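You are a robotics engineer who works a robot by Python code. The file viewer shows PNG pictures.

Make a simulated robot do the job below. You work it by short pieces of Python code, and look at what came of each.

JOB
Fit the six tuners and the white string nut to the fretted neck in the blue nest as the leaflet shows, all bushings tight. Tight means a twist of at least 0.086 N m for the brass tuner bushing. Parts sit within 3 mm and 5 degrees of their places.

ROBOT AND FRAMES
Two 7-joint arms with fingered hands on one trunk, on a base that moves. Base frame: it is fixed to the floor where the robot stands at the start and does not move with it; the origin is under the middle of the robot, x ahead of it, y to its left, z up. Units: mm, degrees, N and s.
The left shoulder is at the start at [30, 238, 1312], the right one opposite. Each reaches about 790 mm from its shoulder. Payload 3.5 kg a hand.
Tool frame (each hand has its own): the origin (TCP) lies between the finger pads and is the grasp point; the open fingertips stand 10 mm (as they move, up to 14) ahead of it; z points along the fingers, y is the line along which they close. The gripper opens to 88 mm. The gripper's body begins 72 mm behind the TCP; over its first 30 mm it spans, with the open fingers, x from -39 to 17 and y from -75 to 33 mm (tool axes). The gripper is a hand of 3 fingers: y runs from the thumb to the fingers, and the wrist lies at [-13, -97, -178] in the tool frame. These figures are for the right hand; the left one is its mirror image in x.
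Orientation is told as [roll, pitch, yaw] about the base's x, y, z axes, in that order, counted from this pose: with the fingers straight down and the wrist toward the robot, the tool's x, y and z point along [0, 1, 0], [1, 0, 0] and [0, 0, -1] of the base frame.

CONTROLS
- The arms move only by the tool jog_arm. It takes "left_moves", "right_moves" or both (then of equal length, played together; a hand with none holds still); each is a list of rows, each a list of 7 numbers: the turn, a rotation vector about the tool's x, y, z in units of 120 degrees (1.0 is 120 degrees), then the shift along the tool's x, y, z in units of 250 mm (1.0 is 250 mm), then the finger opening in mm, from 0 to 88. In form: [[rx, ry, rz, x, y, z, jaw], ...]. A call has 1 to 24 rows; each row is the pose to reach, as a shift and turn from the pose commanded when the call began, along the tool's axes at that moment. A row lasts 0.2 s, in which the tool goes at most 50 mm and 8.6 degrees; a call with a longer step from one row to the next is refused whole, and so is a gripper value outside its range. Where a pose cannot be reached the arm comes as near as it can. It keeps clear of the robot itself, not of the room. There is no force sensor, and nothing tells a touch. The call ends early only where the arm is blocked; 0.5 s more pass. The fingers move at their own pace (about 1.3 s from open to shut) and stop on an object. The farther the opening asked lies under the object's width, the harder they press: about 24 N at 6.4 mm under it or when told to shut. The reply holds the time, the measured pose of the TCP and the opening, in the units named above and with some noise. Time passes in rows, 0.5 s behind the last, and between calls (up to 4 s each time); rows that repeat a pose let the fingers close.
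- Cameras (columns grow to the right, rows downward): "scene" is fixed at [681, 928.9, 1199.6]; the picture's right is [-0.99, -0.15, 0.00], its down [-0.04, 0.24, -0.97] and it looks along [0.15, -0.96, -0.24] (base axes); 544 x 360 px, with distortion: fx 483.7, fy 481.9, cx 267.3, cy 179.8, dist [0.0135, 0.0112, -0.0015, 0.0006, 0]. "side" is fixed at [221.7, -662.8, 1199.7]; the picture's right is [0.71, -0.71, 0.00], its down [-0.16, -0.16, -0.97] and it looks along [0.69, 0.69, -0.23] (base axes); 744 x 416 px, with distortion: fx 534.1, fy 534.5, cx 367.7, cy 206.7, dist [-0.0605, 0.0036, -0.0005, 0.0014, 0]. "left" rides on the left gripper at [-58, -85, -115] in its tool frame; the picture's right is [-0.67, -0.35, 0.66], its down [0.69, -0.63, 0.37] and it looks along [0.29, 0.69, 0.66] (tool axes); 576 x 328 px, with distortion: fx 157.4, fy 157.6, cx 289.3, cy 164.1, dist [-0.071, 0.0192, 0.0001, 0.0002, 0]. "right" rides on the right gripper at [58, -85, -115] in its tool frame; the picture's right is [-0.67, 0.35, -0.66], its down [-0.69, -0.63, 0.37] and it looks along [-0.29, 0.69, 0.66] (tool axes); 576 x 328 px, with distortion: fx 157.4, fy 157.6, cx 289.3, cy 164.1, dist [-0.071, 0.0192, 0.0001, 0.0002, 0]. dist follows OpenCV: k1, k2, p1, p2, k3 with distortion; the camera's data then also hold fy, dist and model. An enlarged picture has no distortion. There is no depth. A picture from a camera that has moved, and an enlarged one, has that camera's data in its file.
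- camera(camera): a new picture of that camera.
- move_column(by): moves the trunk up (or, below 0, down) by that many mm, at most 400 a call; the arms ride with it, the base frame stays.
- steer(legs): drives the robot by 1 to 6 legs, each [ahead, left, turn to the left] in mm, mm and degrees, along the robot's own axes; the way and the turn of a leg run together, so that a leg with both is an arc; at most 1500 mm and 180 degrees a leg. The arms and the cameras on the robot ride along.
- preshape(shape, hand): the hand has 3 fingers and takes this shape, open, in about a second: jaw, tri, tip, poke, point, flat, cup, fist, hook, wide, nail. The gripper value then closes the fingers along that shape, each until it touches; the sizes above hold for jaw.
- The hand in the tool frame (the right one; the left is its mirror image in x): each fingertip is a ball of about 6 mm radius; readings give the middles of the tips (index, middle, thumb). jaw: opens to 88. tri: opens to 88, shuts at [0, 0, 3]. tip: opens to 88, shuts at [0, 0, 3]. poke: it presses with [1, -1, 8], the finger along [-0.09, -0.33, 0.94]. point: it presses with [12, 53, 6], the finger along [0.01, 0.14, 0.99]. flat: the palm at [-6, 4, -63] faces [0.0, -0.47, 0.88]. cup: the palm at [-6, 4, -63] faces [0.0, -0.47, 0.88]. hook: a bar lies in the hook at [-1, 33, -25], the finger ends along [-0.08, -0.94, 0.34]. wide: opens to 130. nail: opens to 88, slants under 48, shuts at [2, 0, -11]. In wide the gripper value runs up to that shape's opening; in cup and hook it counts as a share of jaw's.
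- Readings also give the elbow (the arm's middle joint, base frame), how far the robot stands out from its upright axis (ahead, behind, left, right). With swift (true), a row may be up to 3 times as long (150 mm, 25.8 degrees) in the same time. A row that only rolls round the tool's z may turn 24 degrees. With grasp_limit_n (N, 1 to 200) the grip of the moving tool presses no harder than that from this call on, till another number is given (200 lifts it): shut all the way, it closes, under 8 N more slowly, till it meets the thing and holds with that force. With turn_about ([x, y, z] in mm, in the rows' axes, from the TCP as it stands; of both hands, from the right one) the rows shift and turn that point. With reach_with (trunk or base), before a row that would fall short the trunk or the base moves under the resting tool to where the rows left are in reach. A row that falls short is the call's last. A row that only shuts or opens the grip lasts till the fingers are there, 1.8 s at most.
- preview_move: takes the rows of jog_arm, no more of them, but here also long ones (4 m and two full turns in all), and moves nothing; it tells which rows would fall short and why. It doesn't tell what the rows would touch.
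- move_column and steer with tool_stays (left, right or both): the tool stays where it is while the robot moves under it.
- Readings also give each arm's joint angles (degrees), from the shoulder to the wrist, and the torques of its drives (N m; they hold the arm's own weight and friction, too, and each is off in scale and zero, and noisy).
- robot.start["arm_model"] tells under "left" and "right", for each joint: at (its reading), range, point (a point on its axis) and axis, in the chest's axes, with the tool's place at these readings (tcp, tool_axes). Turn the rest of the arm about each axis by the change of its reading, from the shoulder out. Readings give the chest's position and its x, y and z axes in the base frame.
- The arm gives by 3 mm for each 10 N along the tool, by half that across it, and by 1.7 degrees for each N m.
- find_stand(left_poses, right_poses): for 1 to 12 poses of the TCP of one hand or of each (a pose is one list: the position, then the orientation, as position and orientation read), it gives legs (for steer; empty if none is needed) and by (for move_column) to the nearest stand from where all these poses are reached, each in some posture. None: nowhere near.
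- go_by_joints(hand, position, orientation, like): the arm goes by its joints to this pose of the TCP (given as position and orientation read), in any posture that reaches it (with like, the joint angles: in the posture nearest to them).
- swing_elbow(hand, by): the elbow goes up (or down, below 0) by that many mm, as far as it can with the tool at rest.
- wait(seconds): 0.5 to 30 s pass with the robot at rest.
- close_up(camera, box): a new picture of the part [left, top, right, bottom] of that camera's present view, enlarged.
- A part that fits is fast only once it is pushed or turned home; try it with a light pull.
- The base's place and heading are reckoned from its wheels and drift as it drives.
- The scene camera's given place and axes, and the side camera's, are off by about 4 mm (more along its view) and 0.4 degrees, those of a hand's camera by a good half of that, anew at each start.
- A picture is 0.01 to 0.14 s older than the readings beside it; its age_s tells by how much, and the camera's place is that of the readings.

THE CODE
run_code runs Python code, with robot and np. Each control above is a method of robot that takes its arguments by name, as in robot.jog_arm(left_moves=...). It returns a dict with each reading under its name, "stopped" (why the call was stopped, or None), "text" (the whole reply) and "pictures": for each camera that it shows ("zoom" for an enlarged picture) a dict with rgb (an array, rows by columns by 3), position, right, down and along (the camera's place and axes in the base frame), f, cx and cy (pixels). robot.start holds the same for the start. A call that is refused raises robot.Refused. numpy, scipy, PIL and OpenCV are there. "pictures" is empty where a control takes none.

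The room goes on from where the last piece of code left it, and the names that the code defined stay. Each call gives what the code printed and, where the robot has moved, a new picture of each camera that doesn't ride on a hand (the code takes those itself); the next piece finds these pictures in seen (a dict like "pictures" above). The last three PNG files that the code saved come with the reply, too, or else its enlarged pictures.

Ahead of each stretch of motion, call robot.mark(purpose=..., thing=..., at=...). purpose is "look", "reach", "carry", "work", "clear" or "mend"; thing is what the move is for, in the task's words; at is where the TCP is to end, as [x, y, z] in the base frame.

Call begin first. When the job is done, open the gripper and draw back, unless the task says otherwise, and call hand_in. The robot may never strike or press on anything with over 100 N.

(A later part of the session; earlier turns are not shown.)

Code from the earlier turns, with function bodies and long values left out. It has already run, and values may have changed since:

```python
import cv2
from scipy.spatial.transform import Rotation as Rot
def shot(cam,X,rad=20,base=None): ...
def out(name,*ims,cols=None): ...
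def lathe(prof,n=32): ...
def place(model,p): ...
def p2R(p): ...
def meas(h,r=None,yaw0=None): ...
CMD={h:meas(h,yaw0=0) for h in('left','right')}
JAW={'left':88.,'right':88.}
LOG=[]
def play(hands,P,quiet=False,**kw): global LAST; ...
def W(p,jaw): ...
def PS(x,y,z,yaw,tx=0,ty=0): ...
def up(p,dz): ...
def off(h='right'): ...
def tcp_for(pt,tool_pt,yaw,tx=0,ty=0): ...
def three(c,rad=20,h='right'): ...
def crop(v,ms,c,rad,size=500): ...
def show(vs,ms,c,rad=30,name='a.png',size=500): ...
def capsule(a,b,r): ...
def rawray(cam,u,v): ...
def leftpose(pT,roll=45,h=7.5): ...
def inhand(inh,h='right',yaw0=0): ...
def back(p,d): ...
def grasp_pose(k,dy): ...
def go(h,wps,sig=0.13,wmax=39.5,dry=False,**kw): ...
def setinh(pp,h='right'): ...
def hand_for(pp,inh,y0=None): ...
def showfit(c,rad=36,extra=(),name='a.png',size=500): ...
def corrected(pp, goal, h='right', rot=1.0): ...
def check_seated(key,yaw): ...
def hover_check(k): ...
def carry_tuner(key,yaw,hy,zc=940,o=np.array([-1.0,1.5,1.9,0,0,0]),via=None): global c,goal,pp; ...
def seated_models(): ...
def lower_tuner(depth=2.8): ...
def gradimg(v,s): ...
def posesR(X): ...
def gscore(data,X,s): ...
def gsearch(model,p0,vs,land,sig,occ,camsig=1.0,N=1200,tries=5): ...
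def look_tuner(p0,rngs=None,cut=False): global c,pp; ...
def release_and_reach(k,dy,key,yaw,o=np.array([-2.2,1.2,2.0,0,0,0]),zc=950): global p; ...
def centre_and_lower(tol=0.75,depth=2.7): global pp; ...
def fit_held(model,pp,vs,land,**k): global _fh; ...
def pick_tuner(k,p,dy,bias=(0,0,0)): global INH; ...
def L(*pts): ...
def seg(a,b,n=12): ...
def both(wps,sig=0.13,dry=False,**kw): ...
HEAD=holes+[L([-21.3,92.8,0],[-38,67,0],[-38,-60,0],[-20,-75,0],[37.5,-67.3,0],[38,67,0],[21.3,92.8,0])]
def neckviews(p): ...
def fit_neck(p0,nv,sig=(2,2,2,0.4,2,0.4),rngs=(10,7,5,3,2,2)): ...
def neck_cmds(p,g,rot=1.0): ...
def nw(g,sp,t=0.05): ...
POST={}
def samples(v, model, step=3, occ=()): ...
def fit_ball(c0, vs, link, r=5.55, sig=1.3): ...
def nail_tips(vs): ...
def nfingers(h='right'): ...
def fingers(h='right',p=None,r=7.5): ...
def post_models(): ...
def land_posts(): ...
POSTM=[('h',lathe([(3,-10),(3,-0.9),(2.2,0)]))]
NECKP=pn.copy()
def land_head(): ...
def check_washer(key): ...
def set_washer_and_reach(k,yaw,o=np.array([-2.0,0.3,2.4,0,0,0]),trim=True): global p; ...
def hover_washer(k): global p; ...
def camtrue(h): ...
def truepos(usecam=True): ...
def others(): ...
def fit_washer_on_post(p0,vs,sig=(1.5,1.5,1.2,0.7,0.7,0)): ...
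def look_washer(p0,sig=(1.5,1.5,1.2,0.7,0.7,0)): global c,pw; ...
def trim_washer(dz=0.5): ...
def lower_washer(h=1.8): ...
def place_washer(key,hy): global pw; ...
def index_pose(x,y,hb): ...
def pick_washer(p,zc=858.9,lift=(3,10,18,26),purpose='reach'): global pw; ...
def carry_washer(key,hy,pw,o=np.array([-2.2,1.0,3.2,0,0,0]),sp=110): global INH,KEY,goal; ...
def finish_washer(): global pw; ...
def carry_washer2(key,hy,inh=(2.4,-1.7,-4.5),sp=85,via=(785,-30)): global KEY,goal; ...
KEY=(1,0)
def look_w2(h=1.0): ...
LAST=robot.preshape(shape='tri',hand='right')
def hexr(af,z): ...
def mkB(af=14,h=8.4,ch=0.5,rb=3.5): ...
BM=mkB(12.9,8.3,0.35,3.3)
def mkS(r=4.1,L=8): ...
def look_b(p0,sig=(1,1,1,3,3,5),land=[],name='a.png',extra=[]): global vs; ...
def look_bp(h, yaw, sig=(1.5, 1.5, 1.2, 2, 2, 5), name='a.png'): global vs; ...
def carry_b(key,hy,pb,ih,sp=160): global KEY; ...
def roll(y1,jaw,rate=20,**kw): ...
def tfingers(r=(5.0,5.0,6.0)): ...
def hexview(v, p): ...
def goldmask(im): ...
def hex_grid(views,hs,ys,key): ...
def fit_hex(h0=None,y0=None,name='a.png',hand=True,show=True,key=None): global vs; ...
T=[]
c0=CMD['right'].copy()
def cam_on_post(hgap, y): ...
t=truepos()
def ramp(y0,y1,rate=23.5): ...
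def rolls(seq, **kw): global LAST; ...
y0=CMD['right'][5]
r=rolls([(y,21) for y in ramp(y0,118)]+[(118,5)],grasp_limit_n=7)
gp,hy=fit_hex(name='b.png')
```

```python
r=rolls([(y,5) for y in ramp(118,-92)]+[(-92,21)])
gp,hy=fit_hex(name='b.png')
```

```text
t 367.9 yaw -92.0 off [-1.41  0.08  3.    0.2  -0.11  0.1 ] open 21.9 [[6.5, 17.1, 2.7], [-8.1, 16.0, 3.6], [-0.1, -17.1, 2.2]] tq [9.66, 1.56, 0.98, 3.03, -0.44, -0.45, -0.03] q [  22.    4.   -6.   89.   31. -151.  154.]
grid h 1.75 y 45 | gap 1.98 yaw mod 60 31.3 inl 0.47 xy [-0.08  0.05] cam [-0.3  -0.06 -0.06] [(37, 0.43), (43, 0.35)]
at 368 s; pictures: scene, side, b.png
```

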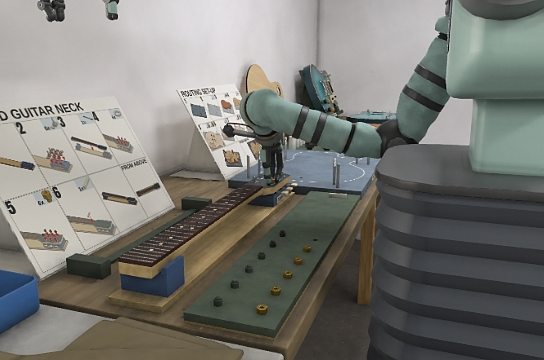

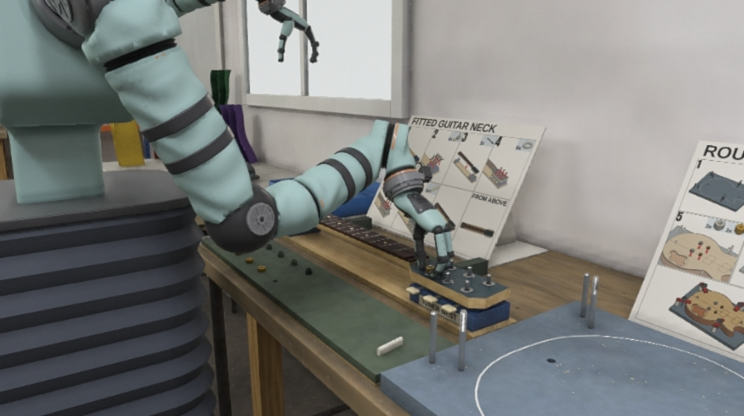

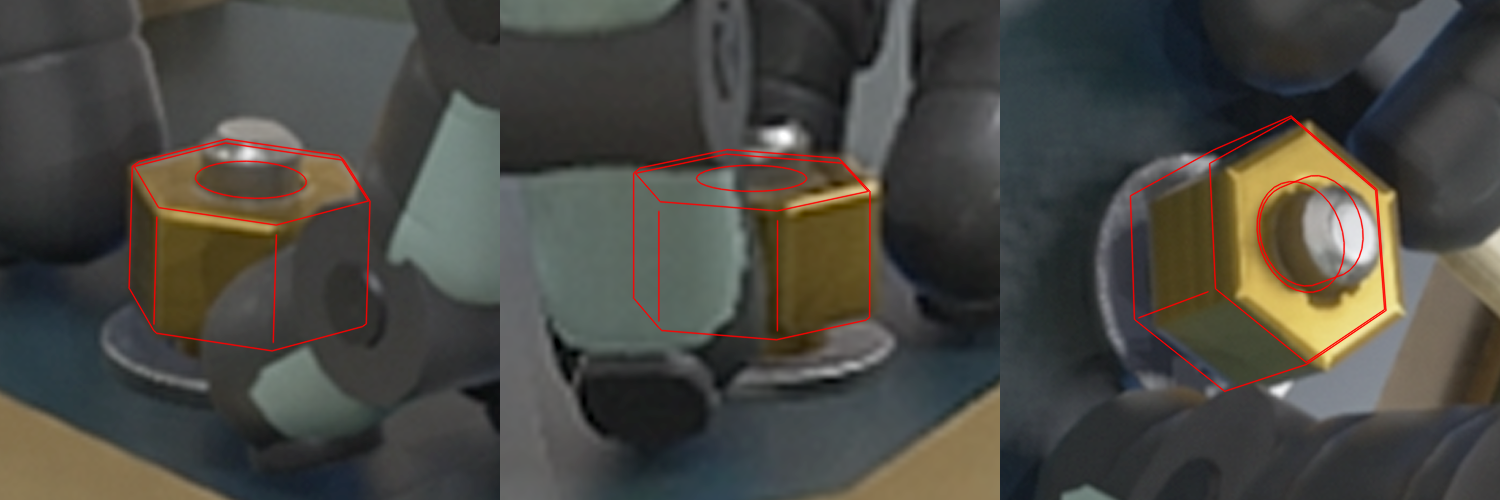

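```python
y0=CMD['right'][5]
for ym in (130,140,148,160):
    print(ym,robot.preview_move(right_moves=[[0,0,float(-(y-y0)/120),0,0,0,21] for y in ramp(y0,ym)])['text'].split('\n')[0])
def pv(key,ym):
    c0=CMD['right']; R=p2R(c0); d=R.T@(np.r_[POST[key][:2]-POST[(0,0)][:2],0])/250
    return robot.preview_move(right_moves=[[0,0,float(-(y-y0)/120),*map(float,d),21] for y in ramp(y0,ym)])['text'].split('\n')[0][:90]
for k in POST:
    for ym in (110,120,130,140): 
        tx=pv(k,ym)
        if not tx.startswith('every'): print(k,ym,tx); break
    else: print(k,'ok 140')
```

```text
130 every row is in reach
140 every row is in reach
148 every row is in reach
160 every row is in reach
(0, 0) ok 140
(0, 1) ok 140
(0, 2) ok 140
(1, 0) ok 140
(1, 1) ok 140
(1, 2) 130 right hand would fall short: row 11 (row 11: the arm is stretched; short by 3.0 mm and 6.0
at 368 s; pictures: scene, side
```

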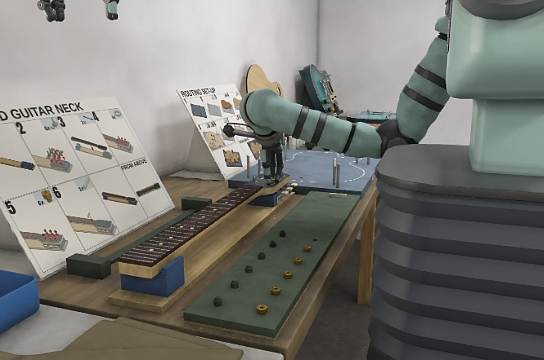

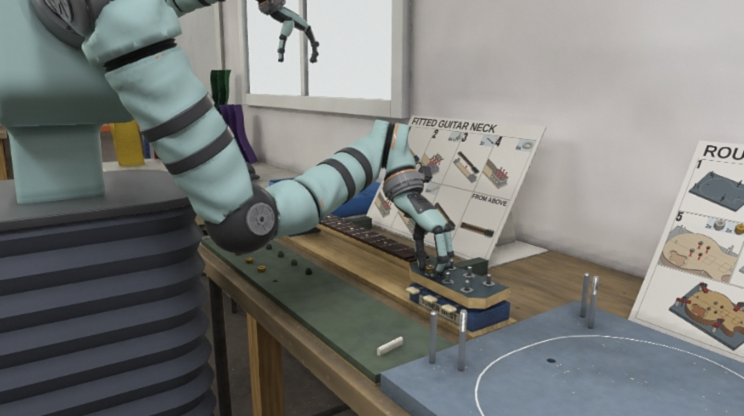

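```python
def ramp11(y0,y1,n=11): w=np.ones(n); w[0]=w[-1]=0.56; return list(y0+(y1-y0)*np.cumsum(w)/w.sum())
def cycle(hi,lo,jaw=3,lim=7,op=21):
    y0=CMD['right'][5]
    return rolls([(y,op) for y in ramp11(y0,hi)]+[(hi,jaw)]+[(y,jaw) for y in ramp11(hi,lo)]+[(lo,op)],grasp_limit_n=lim)
r=cycle(148,-92); gp,hy=fit_hex(name='b.png')
```

```text
t 375.0 yaw -92.0 off [-1.43  0.17  3.4   0.09 -0.2  -0.  ] open 18.8 [[7.8, 16.7, 2.7], [-6.4, 16.0, 2.8], [-0.4, -16.9, 3.6]] tq [9.46, 1.59, 0.8, 3.22, -0.4, -0.39, -0.03] q [  22.    4.   -6.   89.   31. -151.  153.]
grid h 1.25 y 50 | gap 1.19 yaw mod 60 58.3 inl 0.51 xy [-0.    0.03] cam [-0.57  0.15  0.45] [(41, 0.42), (53, 0.38)]
at 375 s; pictures: scene, side, b.png
```

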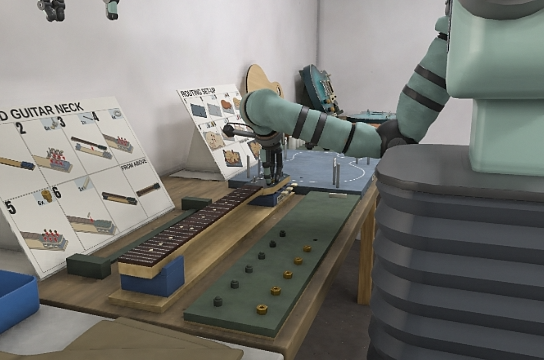

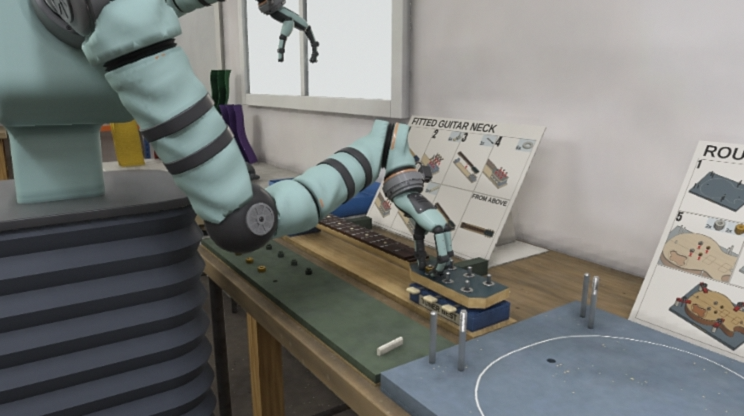

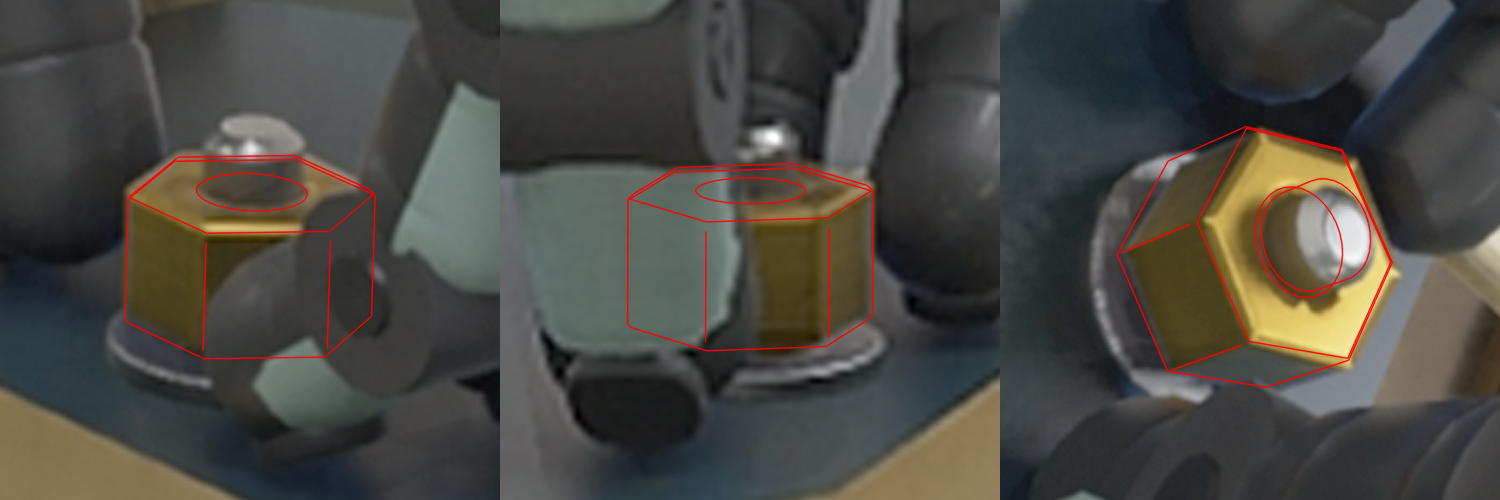

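```python
def cycle(hi,lo,jaw=3,lim=7,op=21):
    y0=CMD['right'][5]; pre=[(y0,op)] if JAW['right']<op-3 else []
    rolls(pre+[(y,op) for y in ramp11(y0,hi)]+[(hi,jaw)],grasp_limit_n=lim)
    return rolls([(y,jaw) for y in ramp(hi,lo)])
r=cycle(148,-92); gp,hy=fit_hex(name='b.png')
r=cycle(148,-92); gp,hy=fit_hex(name='c.png')
```

```text
t 379.5 yaw 148.0 off [-1.2   0.53  2.6   0.34 -0.21 -0.2 ] open 8.1 [[7.3, 9.8, 4.4], [-6.4, 8.9, 2.8], [0.2, -12.0, 2.3]] tq [12.84, 5.82, 4.73, 0.33, 0.58, 0.01, -0.05] q [  52.   43.  -59.   56.  142. -120.  -89.]
t 382.5 yaw -92.0 off [-1.88  0.39  1.8   0.29 -0.21 -0.  ] open 4.5 [[7.9, 5.5, 3.1], [-7.8, 8.2, 2.5], [-0.9, -7.1, 1.7]] tq [8.76, 1.51, 0.89, 3.0, -0.43, -0.61, -0.04] q [  22.    4.   -6.   90.   31. -151.  153.]
grid h 0.75 y 50 | gap 0.78 yaw mod 60 21.1 inl 0.49 xy [-0.  0.] cam [ 0.06  0.04 -0.12] [(35, 0.49), (45, 0.46)]
t 387.8 yaw 148.0 off [-1.45  0.27  1.8   0.06 -0.28 -0.1 ] open 9.1 [[7.2, 10.3, 3.2], [-7.1, 7.3, 2.4], [-0.1, -11.2, 2.3]] tq [12.3, 7.33, 4.81, 0.28, 0.33, -0.17, 0.01] q [  53.   44.  -61.   56.  142. -118.  -90.]
t 390.8 yaw -92.0 off [-2.23  0.63  2.2   0.3   0.09 -0.3 ] open 10.2 [[7.2, 10.3, 3.2], [-7.5, 7.4, 1.7], [-1.9, -9.1, 1.6]] tq [10.18, 2.22, 1.35, 3.75, -0.52, -0.23, 0.06] q [  22.    4.   -6.   89.   31. -151.  153.]
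grid h 0.25 y 50 | gap 0.27 yaw mod 60 52.7 inl 0.52 xy [0. 0.] cam [-0.15  0.27  0.27] [(59, 0.46), (43, 0.39)]
at 391 s; pictures: scene, side, b.png, c.png
```

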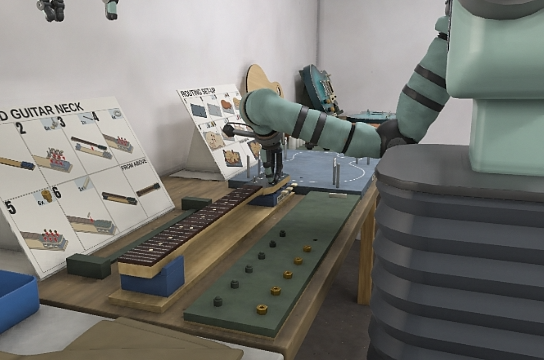

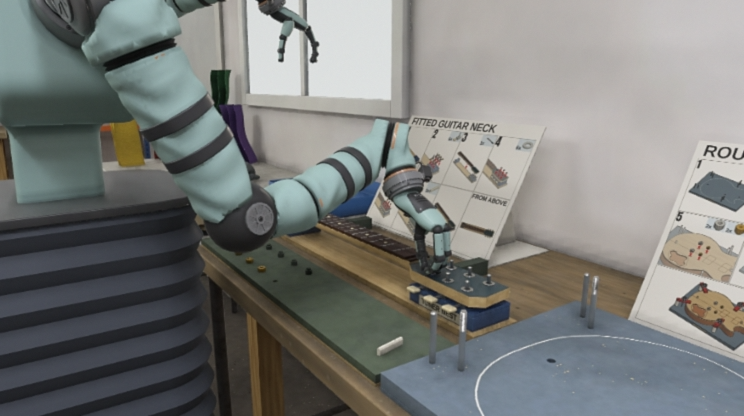

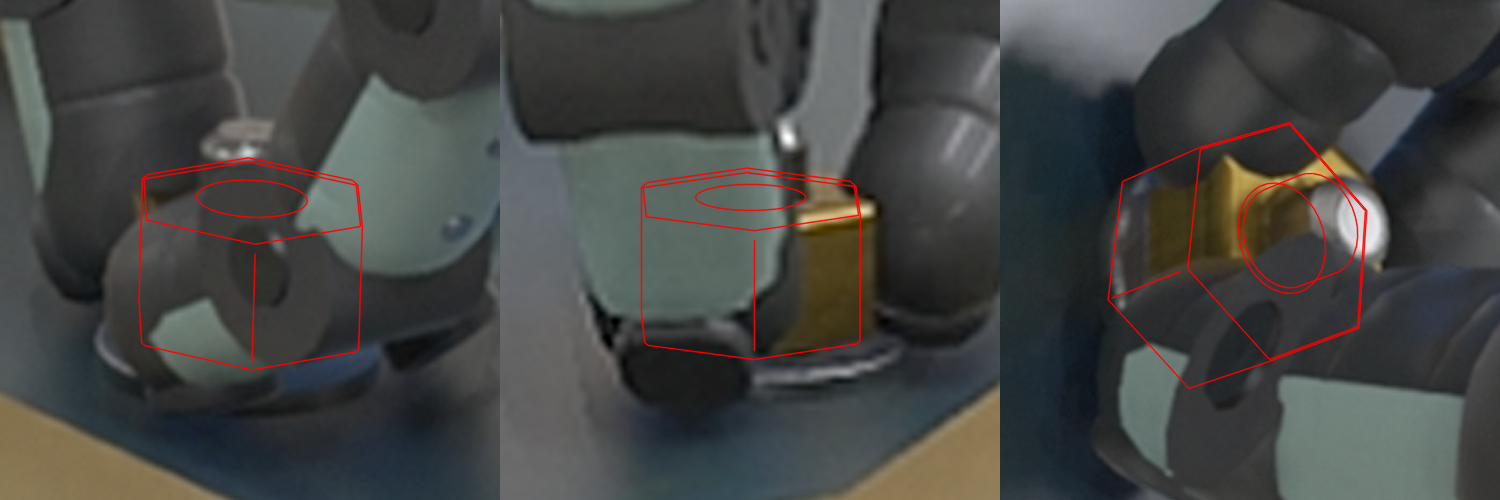

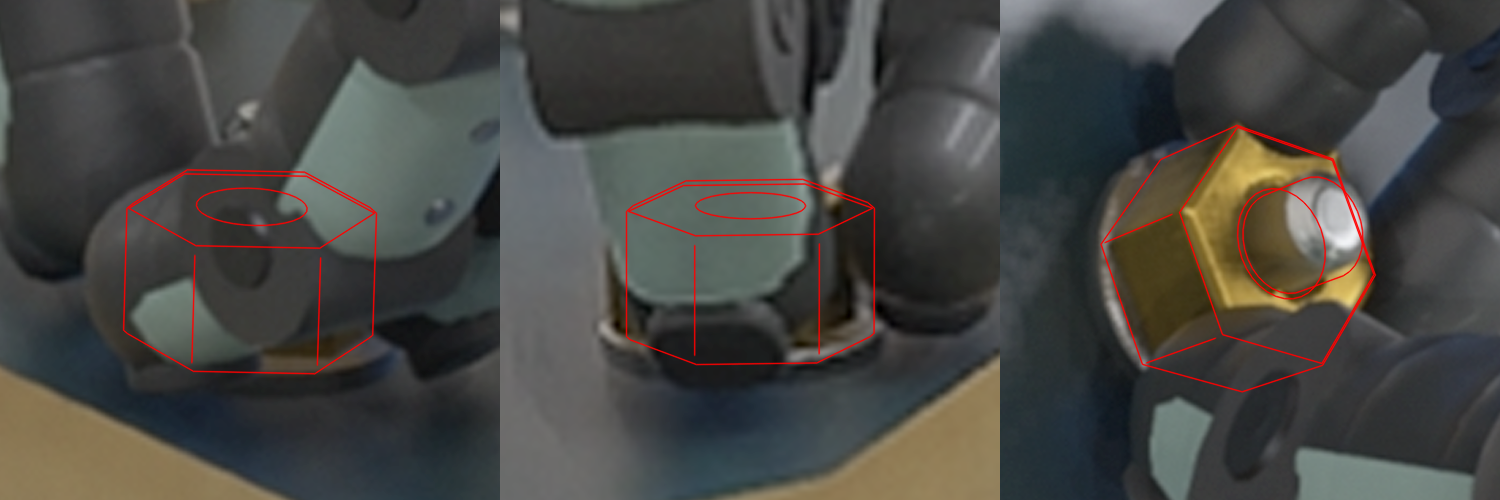

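```python
r=rolls([(-92,22)]); gp,hy=fit_hex(name='b.png')
c=np.array([880,-58,915.]); v2=[shot('side',c,62),shot('scene',c,62)]
ms=[place(POSTM,POST[k]) for k in POST]+[place(HEAD,NECKP)]
out('a.png',*[crop(v,ms,c,70,950) for v in v2])
```

```text
t 392.9 yaw -92.0 off [-1.33  0.19  1.9   0.3  -0.01 -0.2 ] open 21.1 [[8.2, 16.9, 3.8], [-6.7, 17.1, 2.7], [-0.5, -17.6, 2.9]] tq [9.81, 1.87, 1.01, 3.04, -0.42, -0.4, -0.03] q [  22.    4.   -6.   89.   31. -151.  153.]
grid h 0.00 y 50 | gap -0.01 yaw mod 60 56.8 inl 0.62 xy [0.02 0.02] cam [-0.54  0.5   0.81] [(58, 0.58), (51, 0.57)]
at 393 s; pictures: scene, side, b.png, a.png
```

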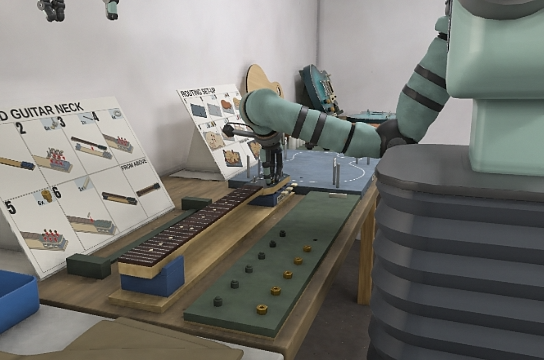

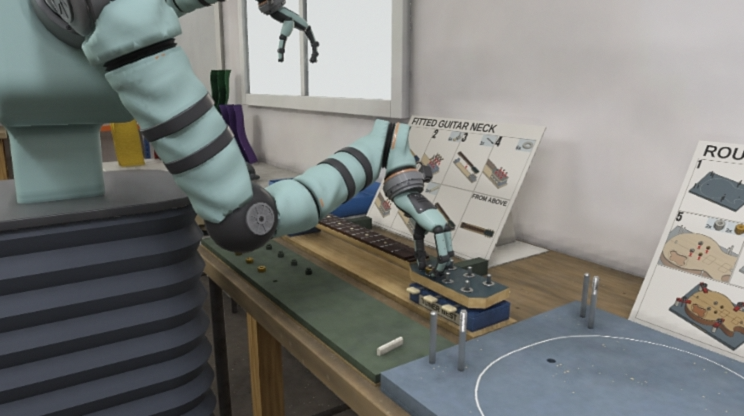

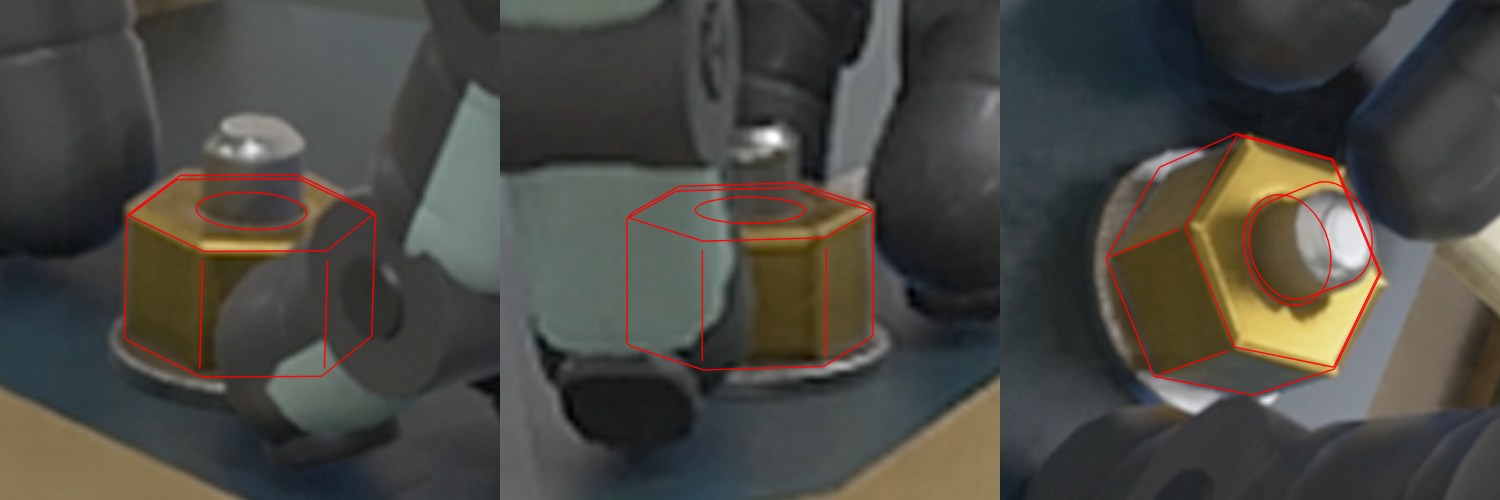

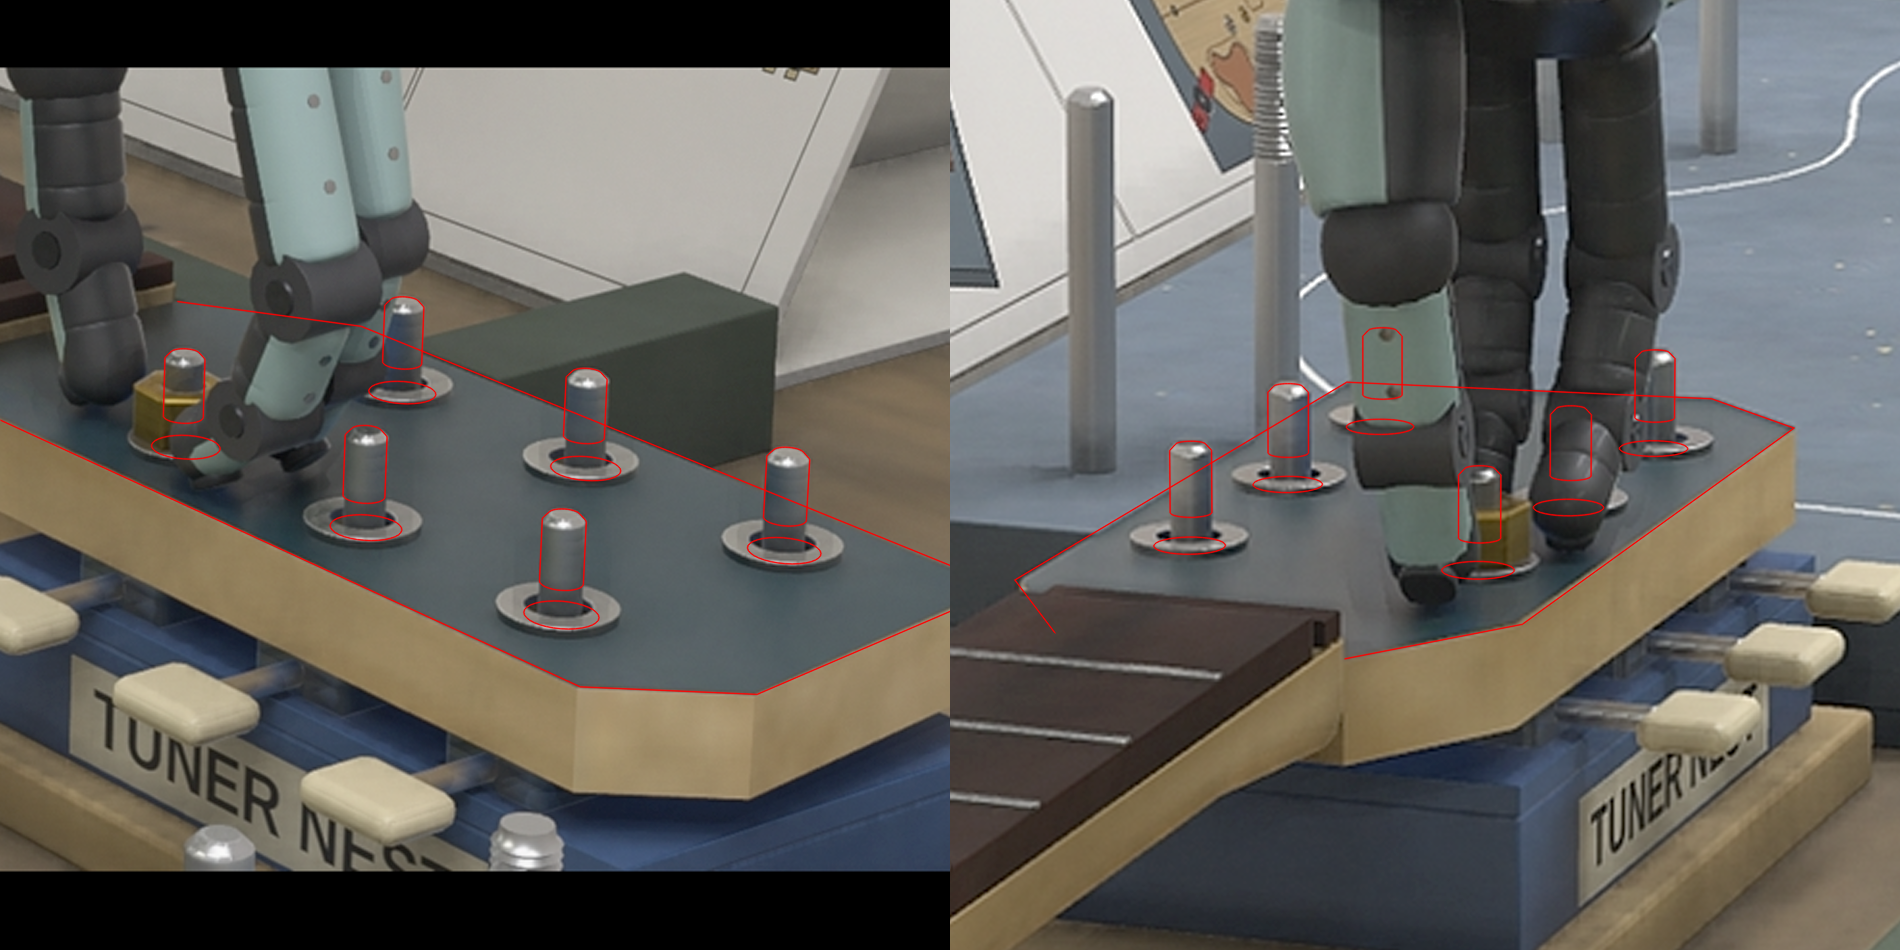

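```python
AM=robot.start['arm_model']['right']
def jac(r):
    q=np.array(r['right_joint angles']); A=np.array(AM['axis'],float); Pn=np.array(AM['point'],float); tcp=np.array(AM['tcp'],float); A=A/np.linalg.norm(A,axis=1)[:,None]
    for i in range(7):
        R=Rot.from_rotvec(A[i]*np.radians(q[i]-AM['at'][i])).as_matrix(); c=Pn[i].copy()
        A[i+1:]=A[i+1:]@R.T; Pn[i+1:]=(Pn[i+1:]-c)@R.T+c; tcp=R@(tcp-c)+c
    pt=tcp+[0,0,-4]
    return np.c_[np.cross(A,(pt-Pn)/1000),A]     # torque = J @ [F(N), M(Nm)] that the hand puts on the part, chest axes
TS=np.array([0.3,0.22,0.15,0.15,0.035,0.04,0.015])
def wrench(r,base,pm=0.04):
    J=jac(r); d=np.array(r['right_joint torques'])-np.mean([b['right_joint torques'] for b in base],0)
    H=(J/TS[:,None]).T@(J/TS[:,None])+np.diag([1/400,1/400,1/400,1/pm**2,1/pm**2,1/4]); w=np.linalg.solve(H,(J/TS[:,None]).T@(d/TS))
    return w,np.sqrt(np.diag(np.linalg.inv(H))),(d-J@w)/TS
RL={round(r['time'],1):r for h,c_,m,r in LOG[-25:]}; print(list(RL))
base=[RL[t] for t in (367.9,375.0,392.9)]
np.set_printoptions(precision=3,suppress=True)
for t in (367.9,375.0,392.9,382.5,390.8): print(t,*wrench(RL[t],base))
print(wrench(RL[358.6],[RL[k] for k in RL if 360<k<361.5]))
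np.set_printoptions(precision=2,suppress=True)
```

```text
[336.7, 338.0, 339.1, 339.9, 341.0, 342.1, 343.4, 344.7, 346.3, 349.5, 350.5, 352.0, 354.3, 355.3, 355.8, 358.6, 361.1, 364.5, 367.9, 375.0, 379.5, 382.5, 387.8, 390.8, 392.9]
367.9 [-0.281  0.006  0.098 -0.004  0.003 -0.013] [0.52  0.316 0.437 0.037 0.039 0.037] [ 0.313 -0.545  0.226 -0.373 -0.19   0.009 -0.045]
375.0 [-0.143  0.272  0.164 -0.003 -0.008 -0.002] [0.516 0.315 0.436 0.037 0.039 0.037] [-0.787  0.175 -0.444  0.485 -0.196  0.224 -0.012]
392.9 [ 0.423 -0.279 -0.261  0.007  0.005  0.016] [0.516 0.317 0.437 0.037 0.039 0.037] [ 0.474  0.365  0.22  -0.116  0.385 -0.235  0.057]
382.5 [-2.291  0.335  0.411 -0.007 -0.006 -0.073] [0.52  0.316 0.438 0.037 0.039 0.037] [-0.59  -0.018 -0.502  0.226 -0.288  0.2   -0.016]
390.8 [ 2.39  -0.719  0.266  0.044 -0.011 -0.001] [0.519 0.317 0.438 0.037 0.039 0.037] [-1.45   0.616  1.867  2.207  0.634  0.341 -0.138]
(array([-1.799, -2.006, -1.279, -0.045, -0.005, -0.031]), array([0.75 , 0.357, 0.527, 0.037, 0.039, 0.044]), array([-0.222, -0.613, -2.154, -0.96 , -1.121,  0.32 ,  0.004]))
at 393 s; pictures: none, as the robot has not moved
```

```python
r0=rolls([(y,22) for y in ramp(-92,113)]); gp,hy=fit_hex(name='b.png')
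r1=rolls([(113,0)],grasp_limit_n=12); gp,hy=fit_hex(show=False); A=fit_hex.raw
r2=rolls([(y,0) for y in ramp(113,83,12)]); gp,hy=fit_hex(show=False); out('a.png',*A,*fit_hex.raw,cols=3)
```

```text
t 395.3 yaw 113.0 off [-1.36 -0.73  2.8   0.22 -0.02 -0.3 ] open 20.5 [[6.8, 17.6, 4.4], [-6.7, 17.1, 2.7], [-0.5, -17.6, 2.9]] tq [11.08, 8.98, 5.39, -0.26, 0.22, -0.19, -0.03] q [ 45.  52. -54.  67. 137. -94. -74.]
grid h -0.25 y 55 | gap -0.04 yaw mod 60 53.3 inl 0.75 xy [0.   0.01] cam [-0.03 -1.44  1.28] [(53, 0.72), (55, 0.66)]
t 397.4 yaw 113.0 off [-1.79 -1.12  2.5   0.22 -0.02 -0.4 ] open 6.3 [[7.2, 8.5, 2.8], [-7.7, 7.5, 2.1], [0.6, -9.6, 2.8]] tq [12.82, 6.35, 5.73, 0.78, 0.71, 0.35, -0.02] q [ 45.  52. -54.  67. 137. -94. -74.]
grid h 0.00 y 0 | gap 0.04 yaw mod 60 55.4 inl 0.60 xy [-0.01  0.03] cam [ 0.63 -0.24 -0.27] [(51, 0.57), (59, 0.55)]
t 398.5 yaw 83.0 off [-1.12 -0.89  1.8  -0.01 -0.1  -0.4 ] open 6.2 [[6.8, 7.1, 2.7], [-7.7, 7.5, 2.1], [-0.8, -9.7, 2.6]] tq [10.41, 7.95, 6.44, 0.49, 0.48, 0.47, -0.04] q [ 36.  60. -51.  81. 125. -68. -55.]
grid h 0.00 y 25 | gap 0.08 yaw mod 60 19.6 inl 0.30 xy [ 0.02 -0.01] cam [-0.65  0.22 -0.14] [(26, 0.28), (34, 0.27)]
at 398 s; pictures: scene, side, b.png, a.png
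```

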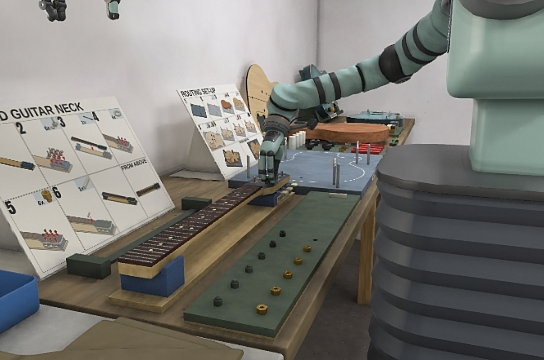

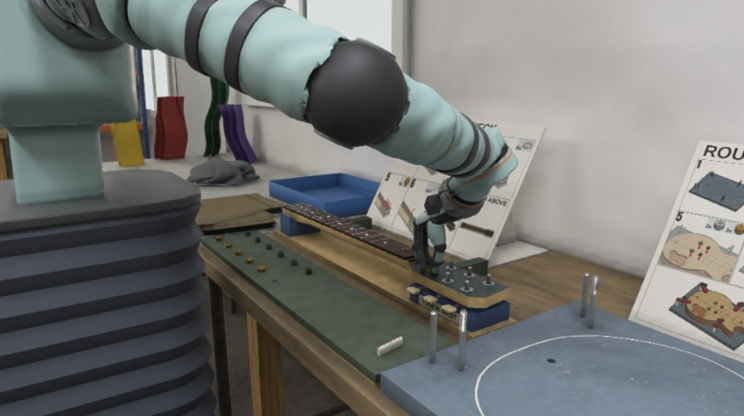

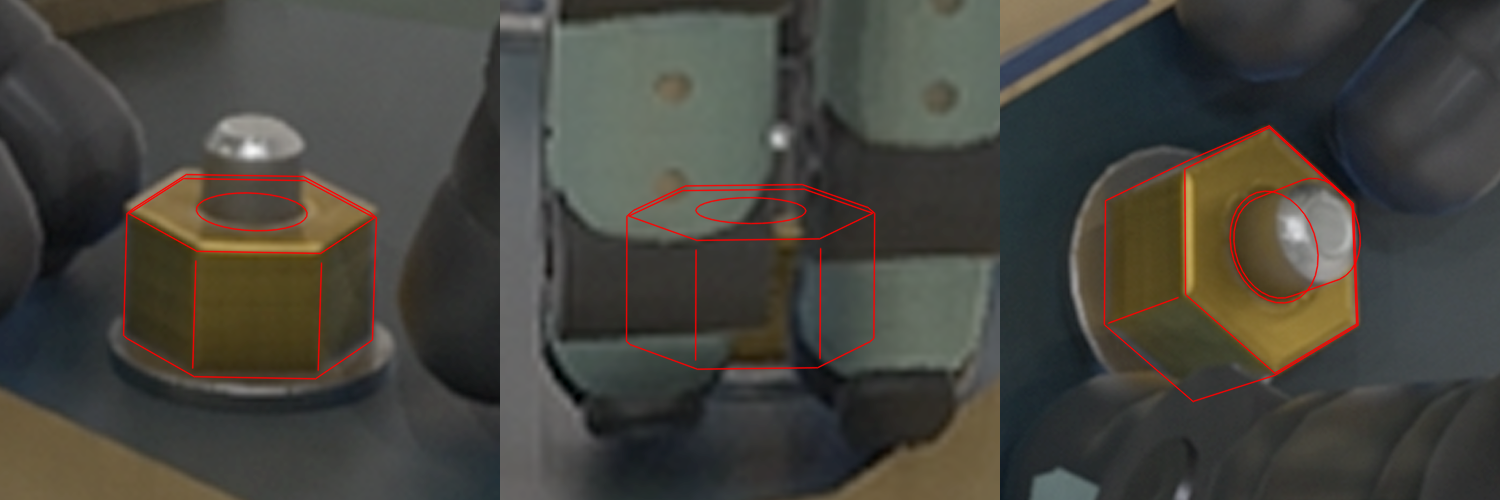

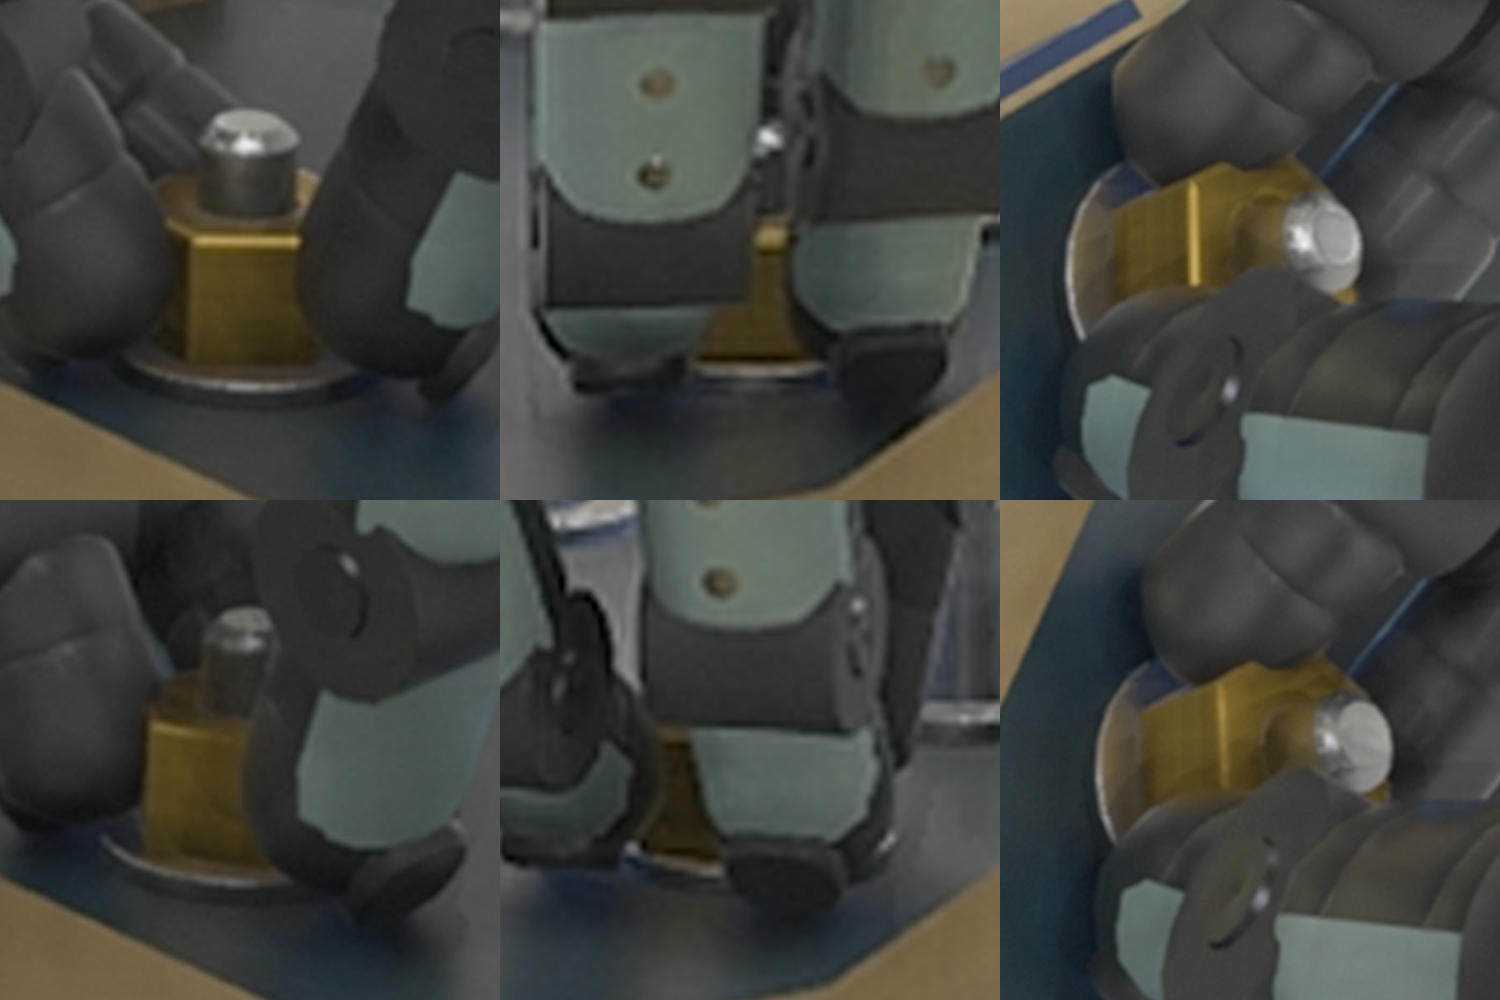

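```python
def handpic(size=400):
    m=meas('right'); c=np.r_[POST[KEY][:2],919]; return crop(shot('right',c,22),[],c,15,size)
ims=[handpic()]
r3=rolls([(y,0) for y in ramp(83,38,15)]); ims.append(handpic())
r4=rolls([(y,0) for y in ramp(38,-7,15)]); ims.append(handpic())
gp,hy=fit_hex(show=False); out('a.png',*ims,*[cv2.resize(i,(400,400)) for i in fit_hex.raw],cols=3)
```

```text
t 399.6 yaw 38.00000000000001 off [-1.61 -0.47  1.9   0.32  0.25  0.  ] open 6.1 [[6.8, 7.1, 2.7], [-8.6, 9.6, 3.6], [-0.8, -9.7, 2.6]] tq [9.22, 8.13, 6.92, 0.45, 0.09, 0.55, -0.02] q [ 33.  69. -57. 101.  76. -37.  12.]
t 400.7 yaw -6.999999999999993 off [-2.27  0.83  2.9   0.15 -0.42 -0.3 ] open 6.1 [[6.8, 7.1, 2.7], [-8.6, 9.6, 3.6], [-2.1, -9.9, 2.2]] tq [8.82, 7.3, 6.15, 2.24, -0.61, 0.03, 0.03] q [ 21.  56. -43. 111.  42. -76.  85.]
grid h -0.25 y 10 | gap -0.29 yaw mod 60 2.0 inl 0.56 xy [ 0.05 -0.03] cam [-0.1  -0.58  0.23] [(0, 0.54), (9, 0.43)]
at 401 s; pictures: scene, side, a.png
```

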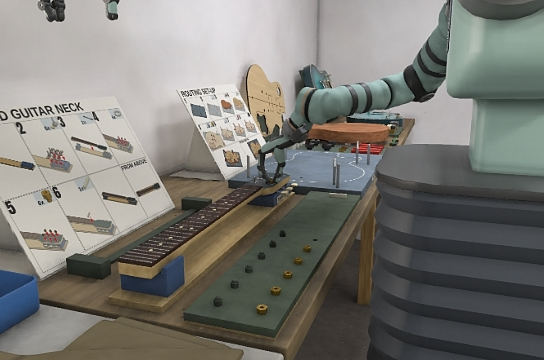

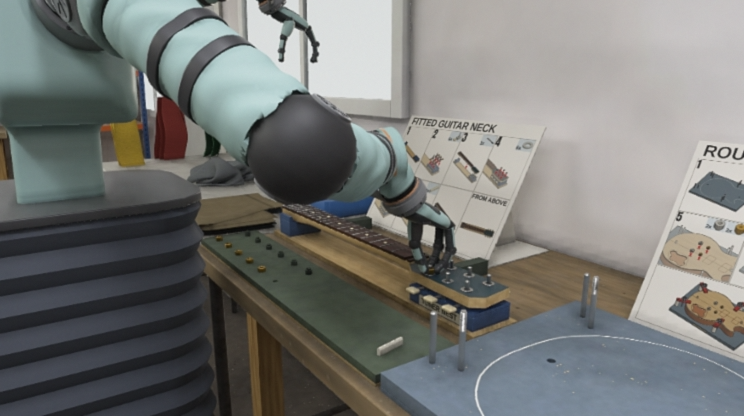

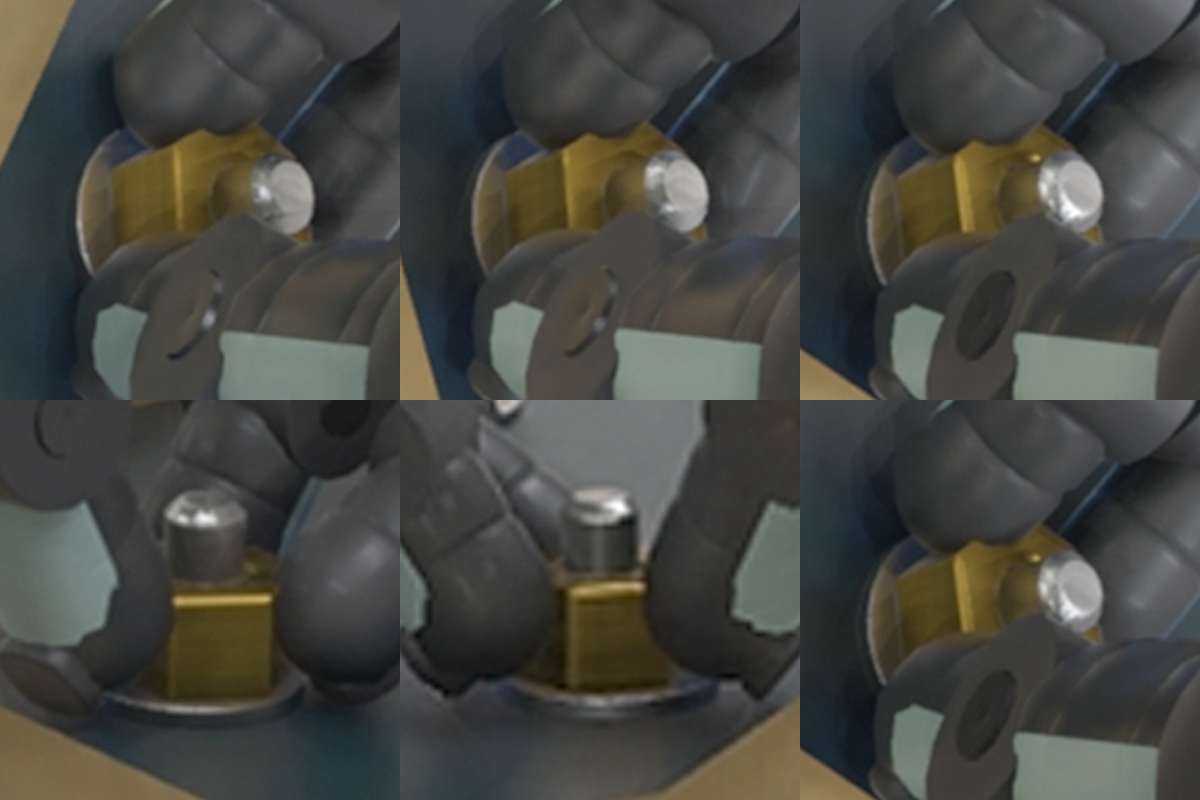

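```python
ims=[handpic()]
r5=rolls([(y,0) for y in ramp(-7,-37,12)]); ims.append(handpic())
gp,hy=fit_hex(show=False); out('a.png',*ims,*[cv2.resize(i,(400,400)) for i in fit_hex.ims],*[cv2.resize(i,(400,400)) for i in fit_hex.raw],cols=4)
```

```text
t 402.0 yaw -37.0 off [-1.6   1.06  1.2   0.32 -0.24 -0.2 ] open 6.3 [[6.7, 6.1, 3.2], [-7.7, 9.3, 4.2], [-2.1, -9.9, 2.2]] tq [8.61, 6.01, 4.53, 2.14, -0.49, -0.17, -0.02] q [  20.   42.  -36.  109.   43. -108.  116.]
grid h -0.50 y 35 | gap -0.58 yaw mod 60 37.9 inl 0.53 xy [-0.04  0.01] cam [-0.1  -0.17  0.13] [(37, 0.52), (35, 0.5)]
at 402 s; pictures: scene, side, a.png
```

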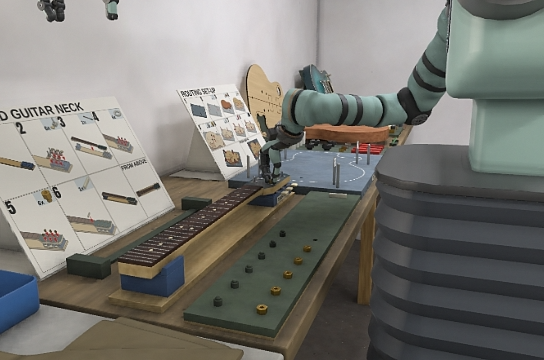

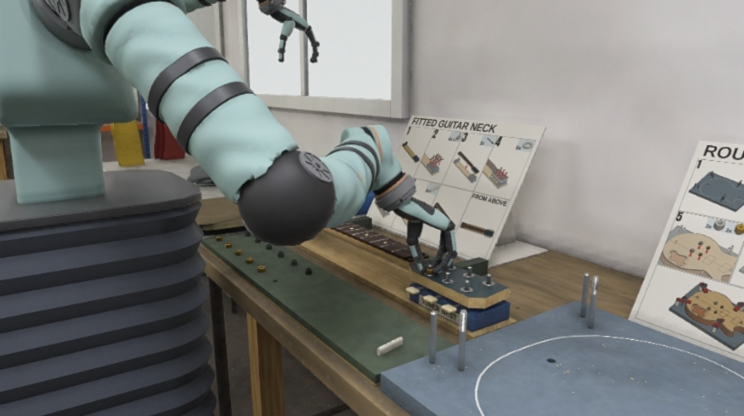

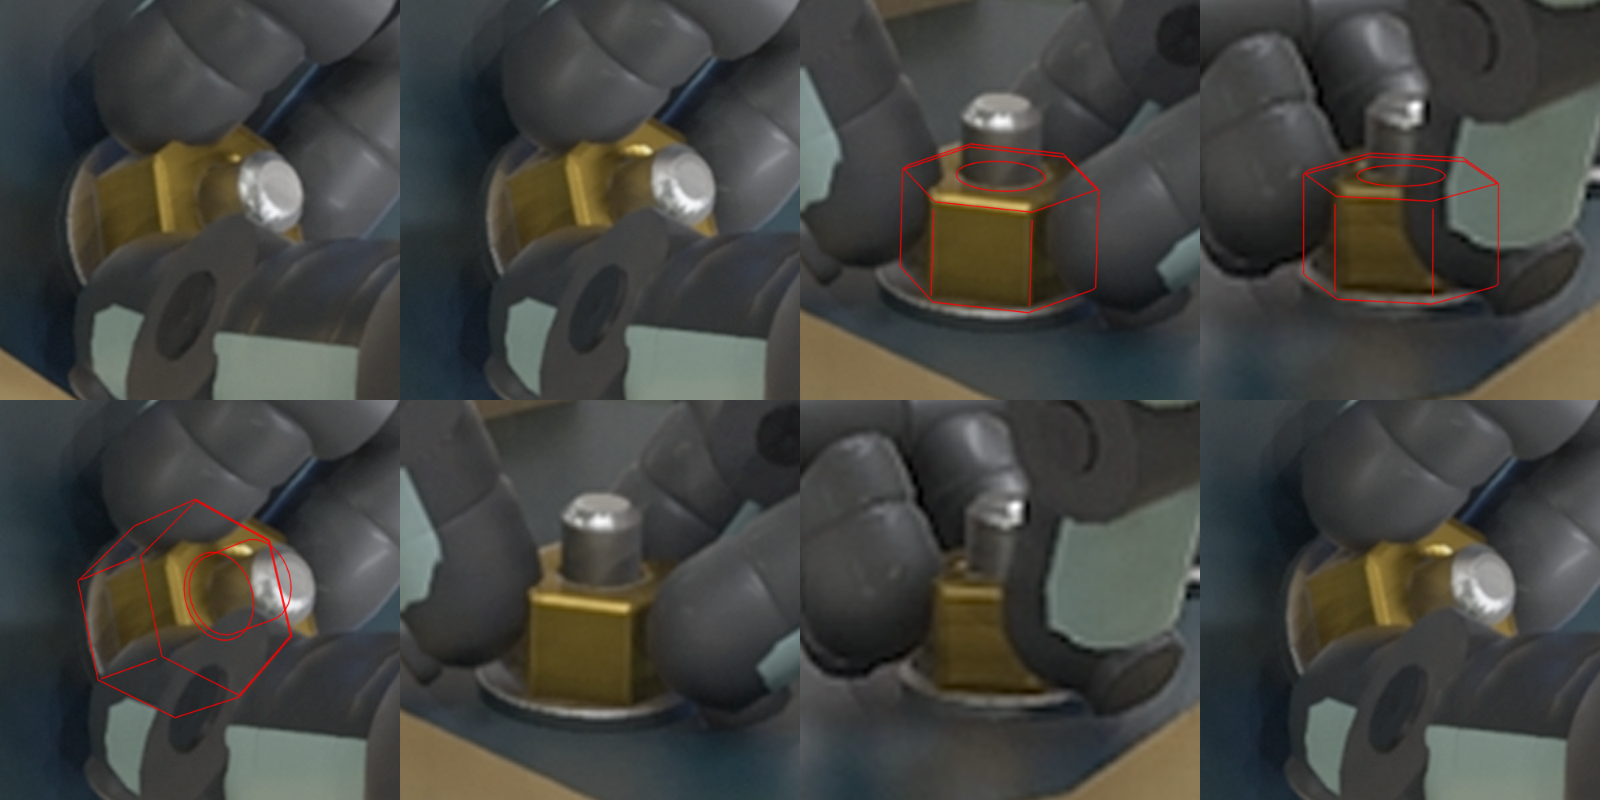

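```python
ims=[handpic()]
r6=rolls([(y,0) for y in ramp(-37,-67,12)]); ims.append(handpic())
gp,hy=fit_hex(show=False); out('a.png',*ims,*[cv2.resize(i,(400,400)) for i in fit_hex.ims[:2]],*[cv2.resize(i,(400,400)) for i in fit_hex.raw],cols=4)
```

```text
t 403.3 yaw -67.0 off [-2.6   1.98  7.2   0.03 -0.32  0.  ] open 5.1 [[6.2, 4.7, 3.3], [-7.1, 9.2, 3.6], [-0.9, -4.8, 0.6]] tq [4.41, 1.73, 1.32, 0.43, 0.63, 0.47, 0.0] q [  20.   24.  -24.  100.   46. -140.  143.]
grid h -0.50 y 30 | gap -0.55 yaw mod 60 22.2 inl 0.58 xy [ 0.   -0.04] cam [-0.12 -0.02  0.  ] [(17, 0.42), (27, 0.41)]
at 403 s; pictures: scene, side, a.png
```

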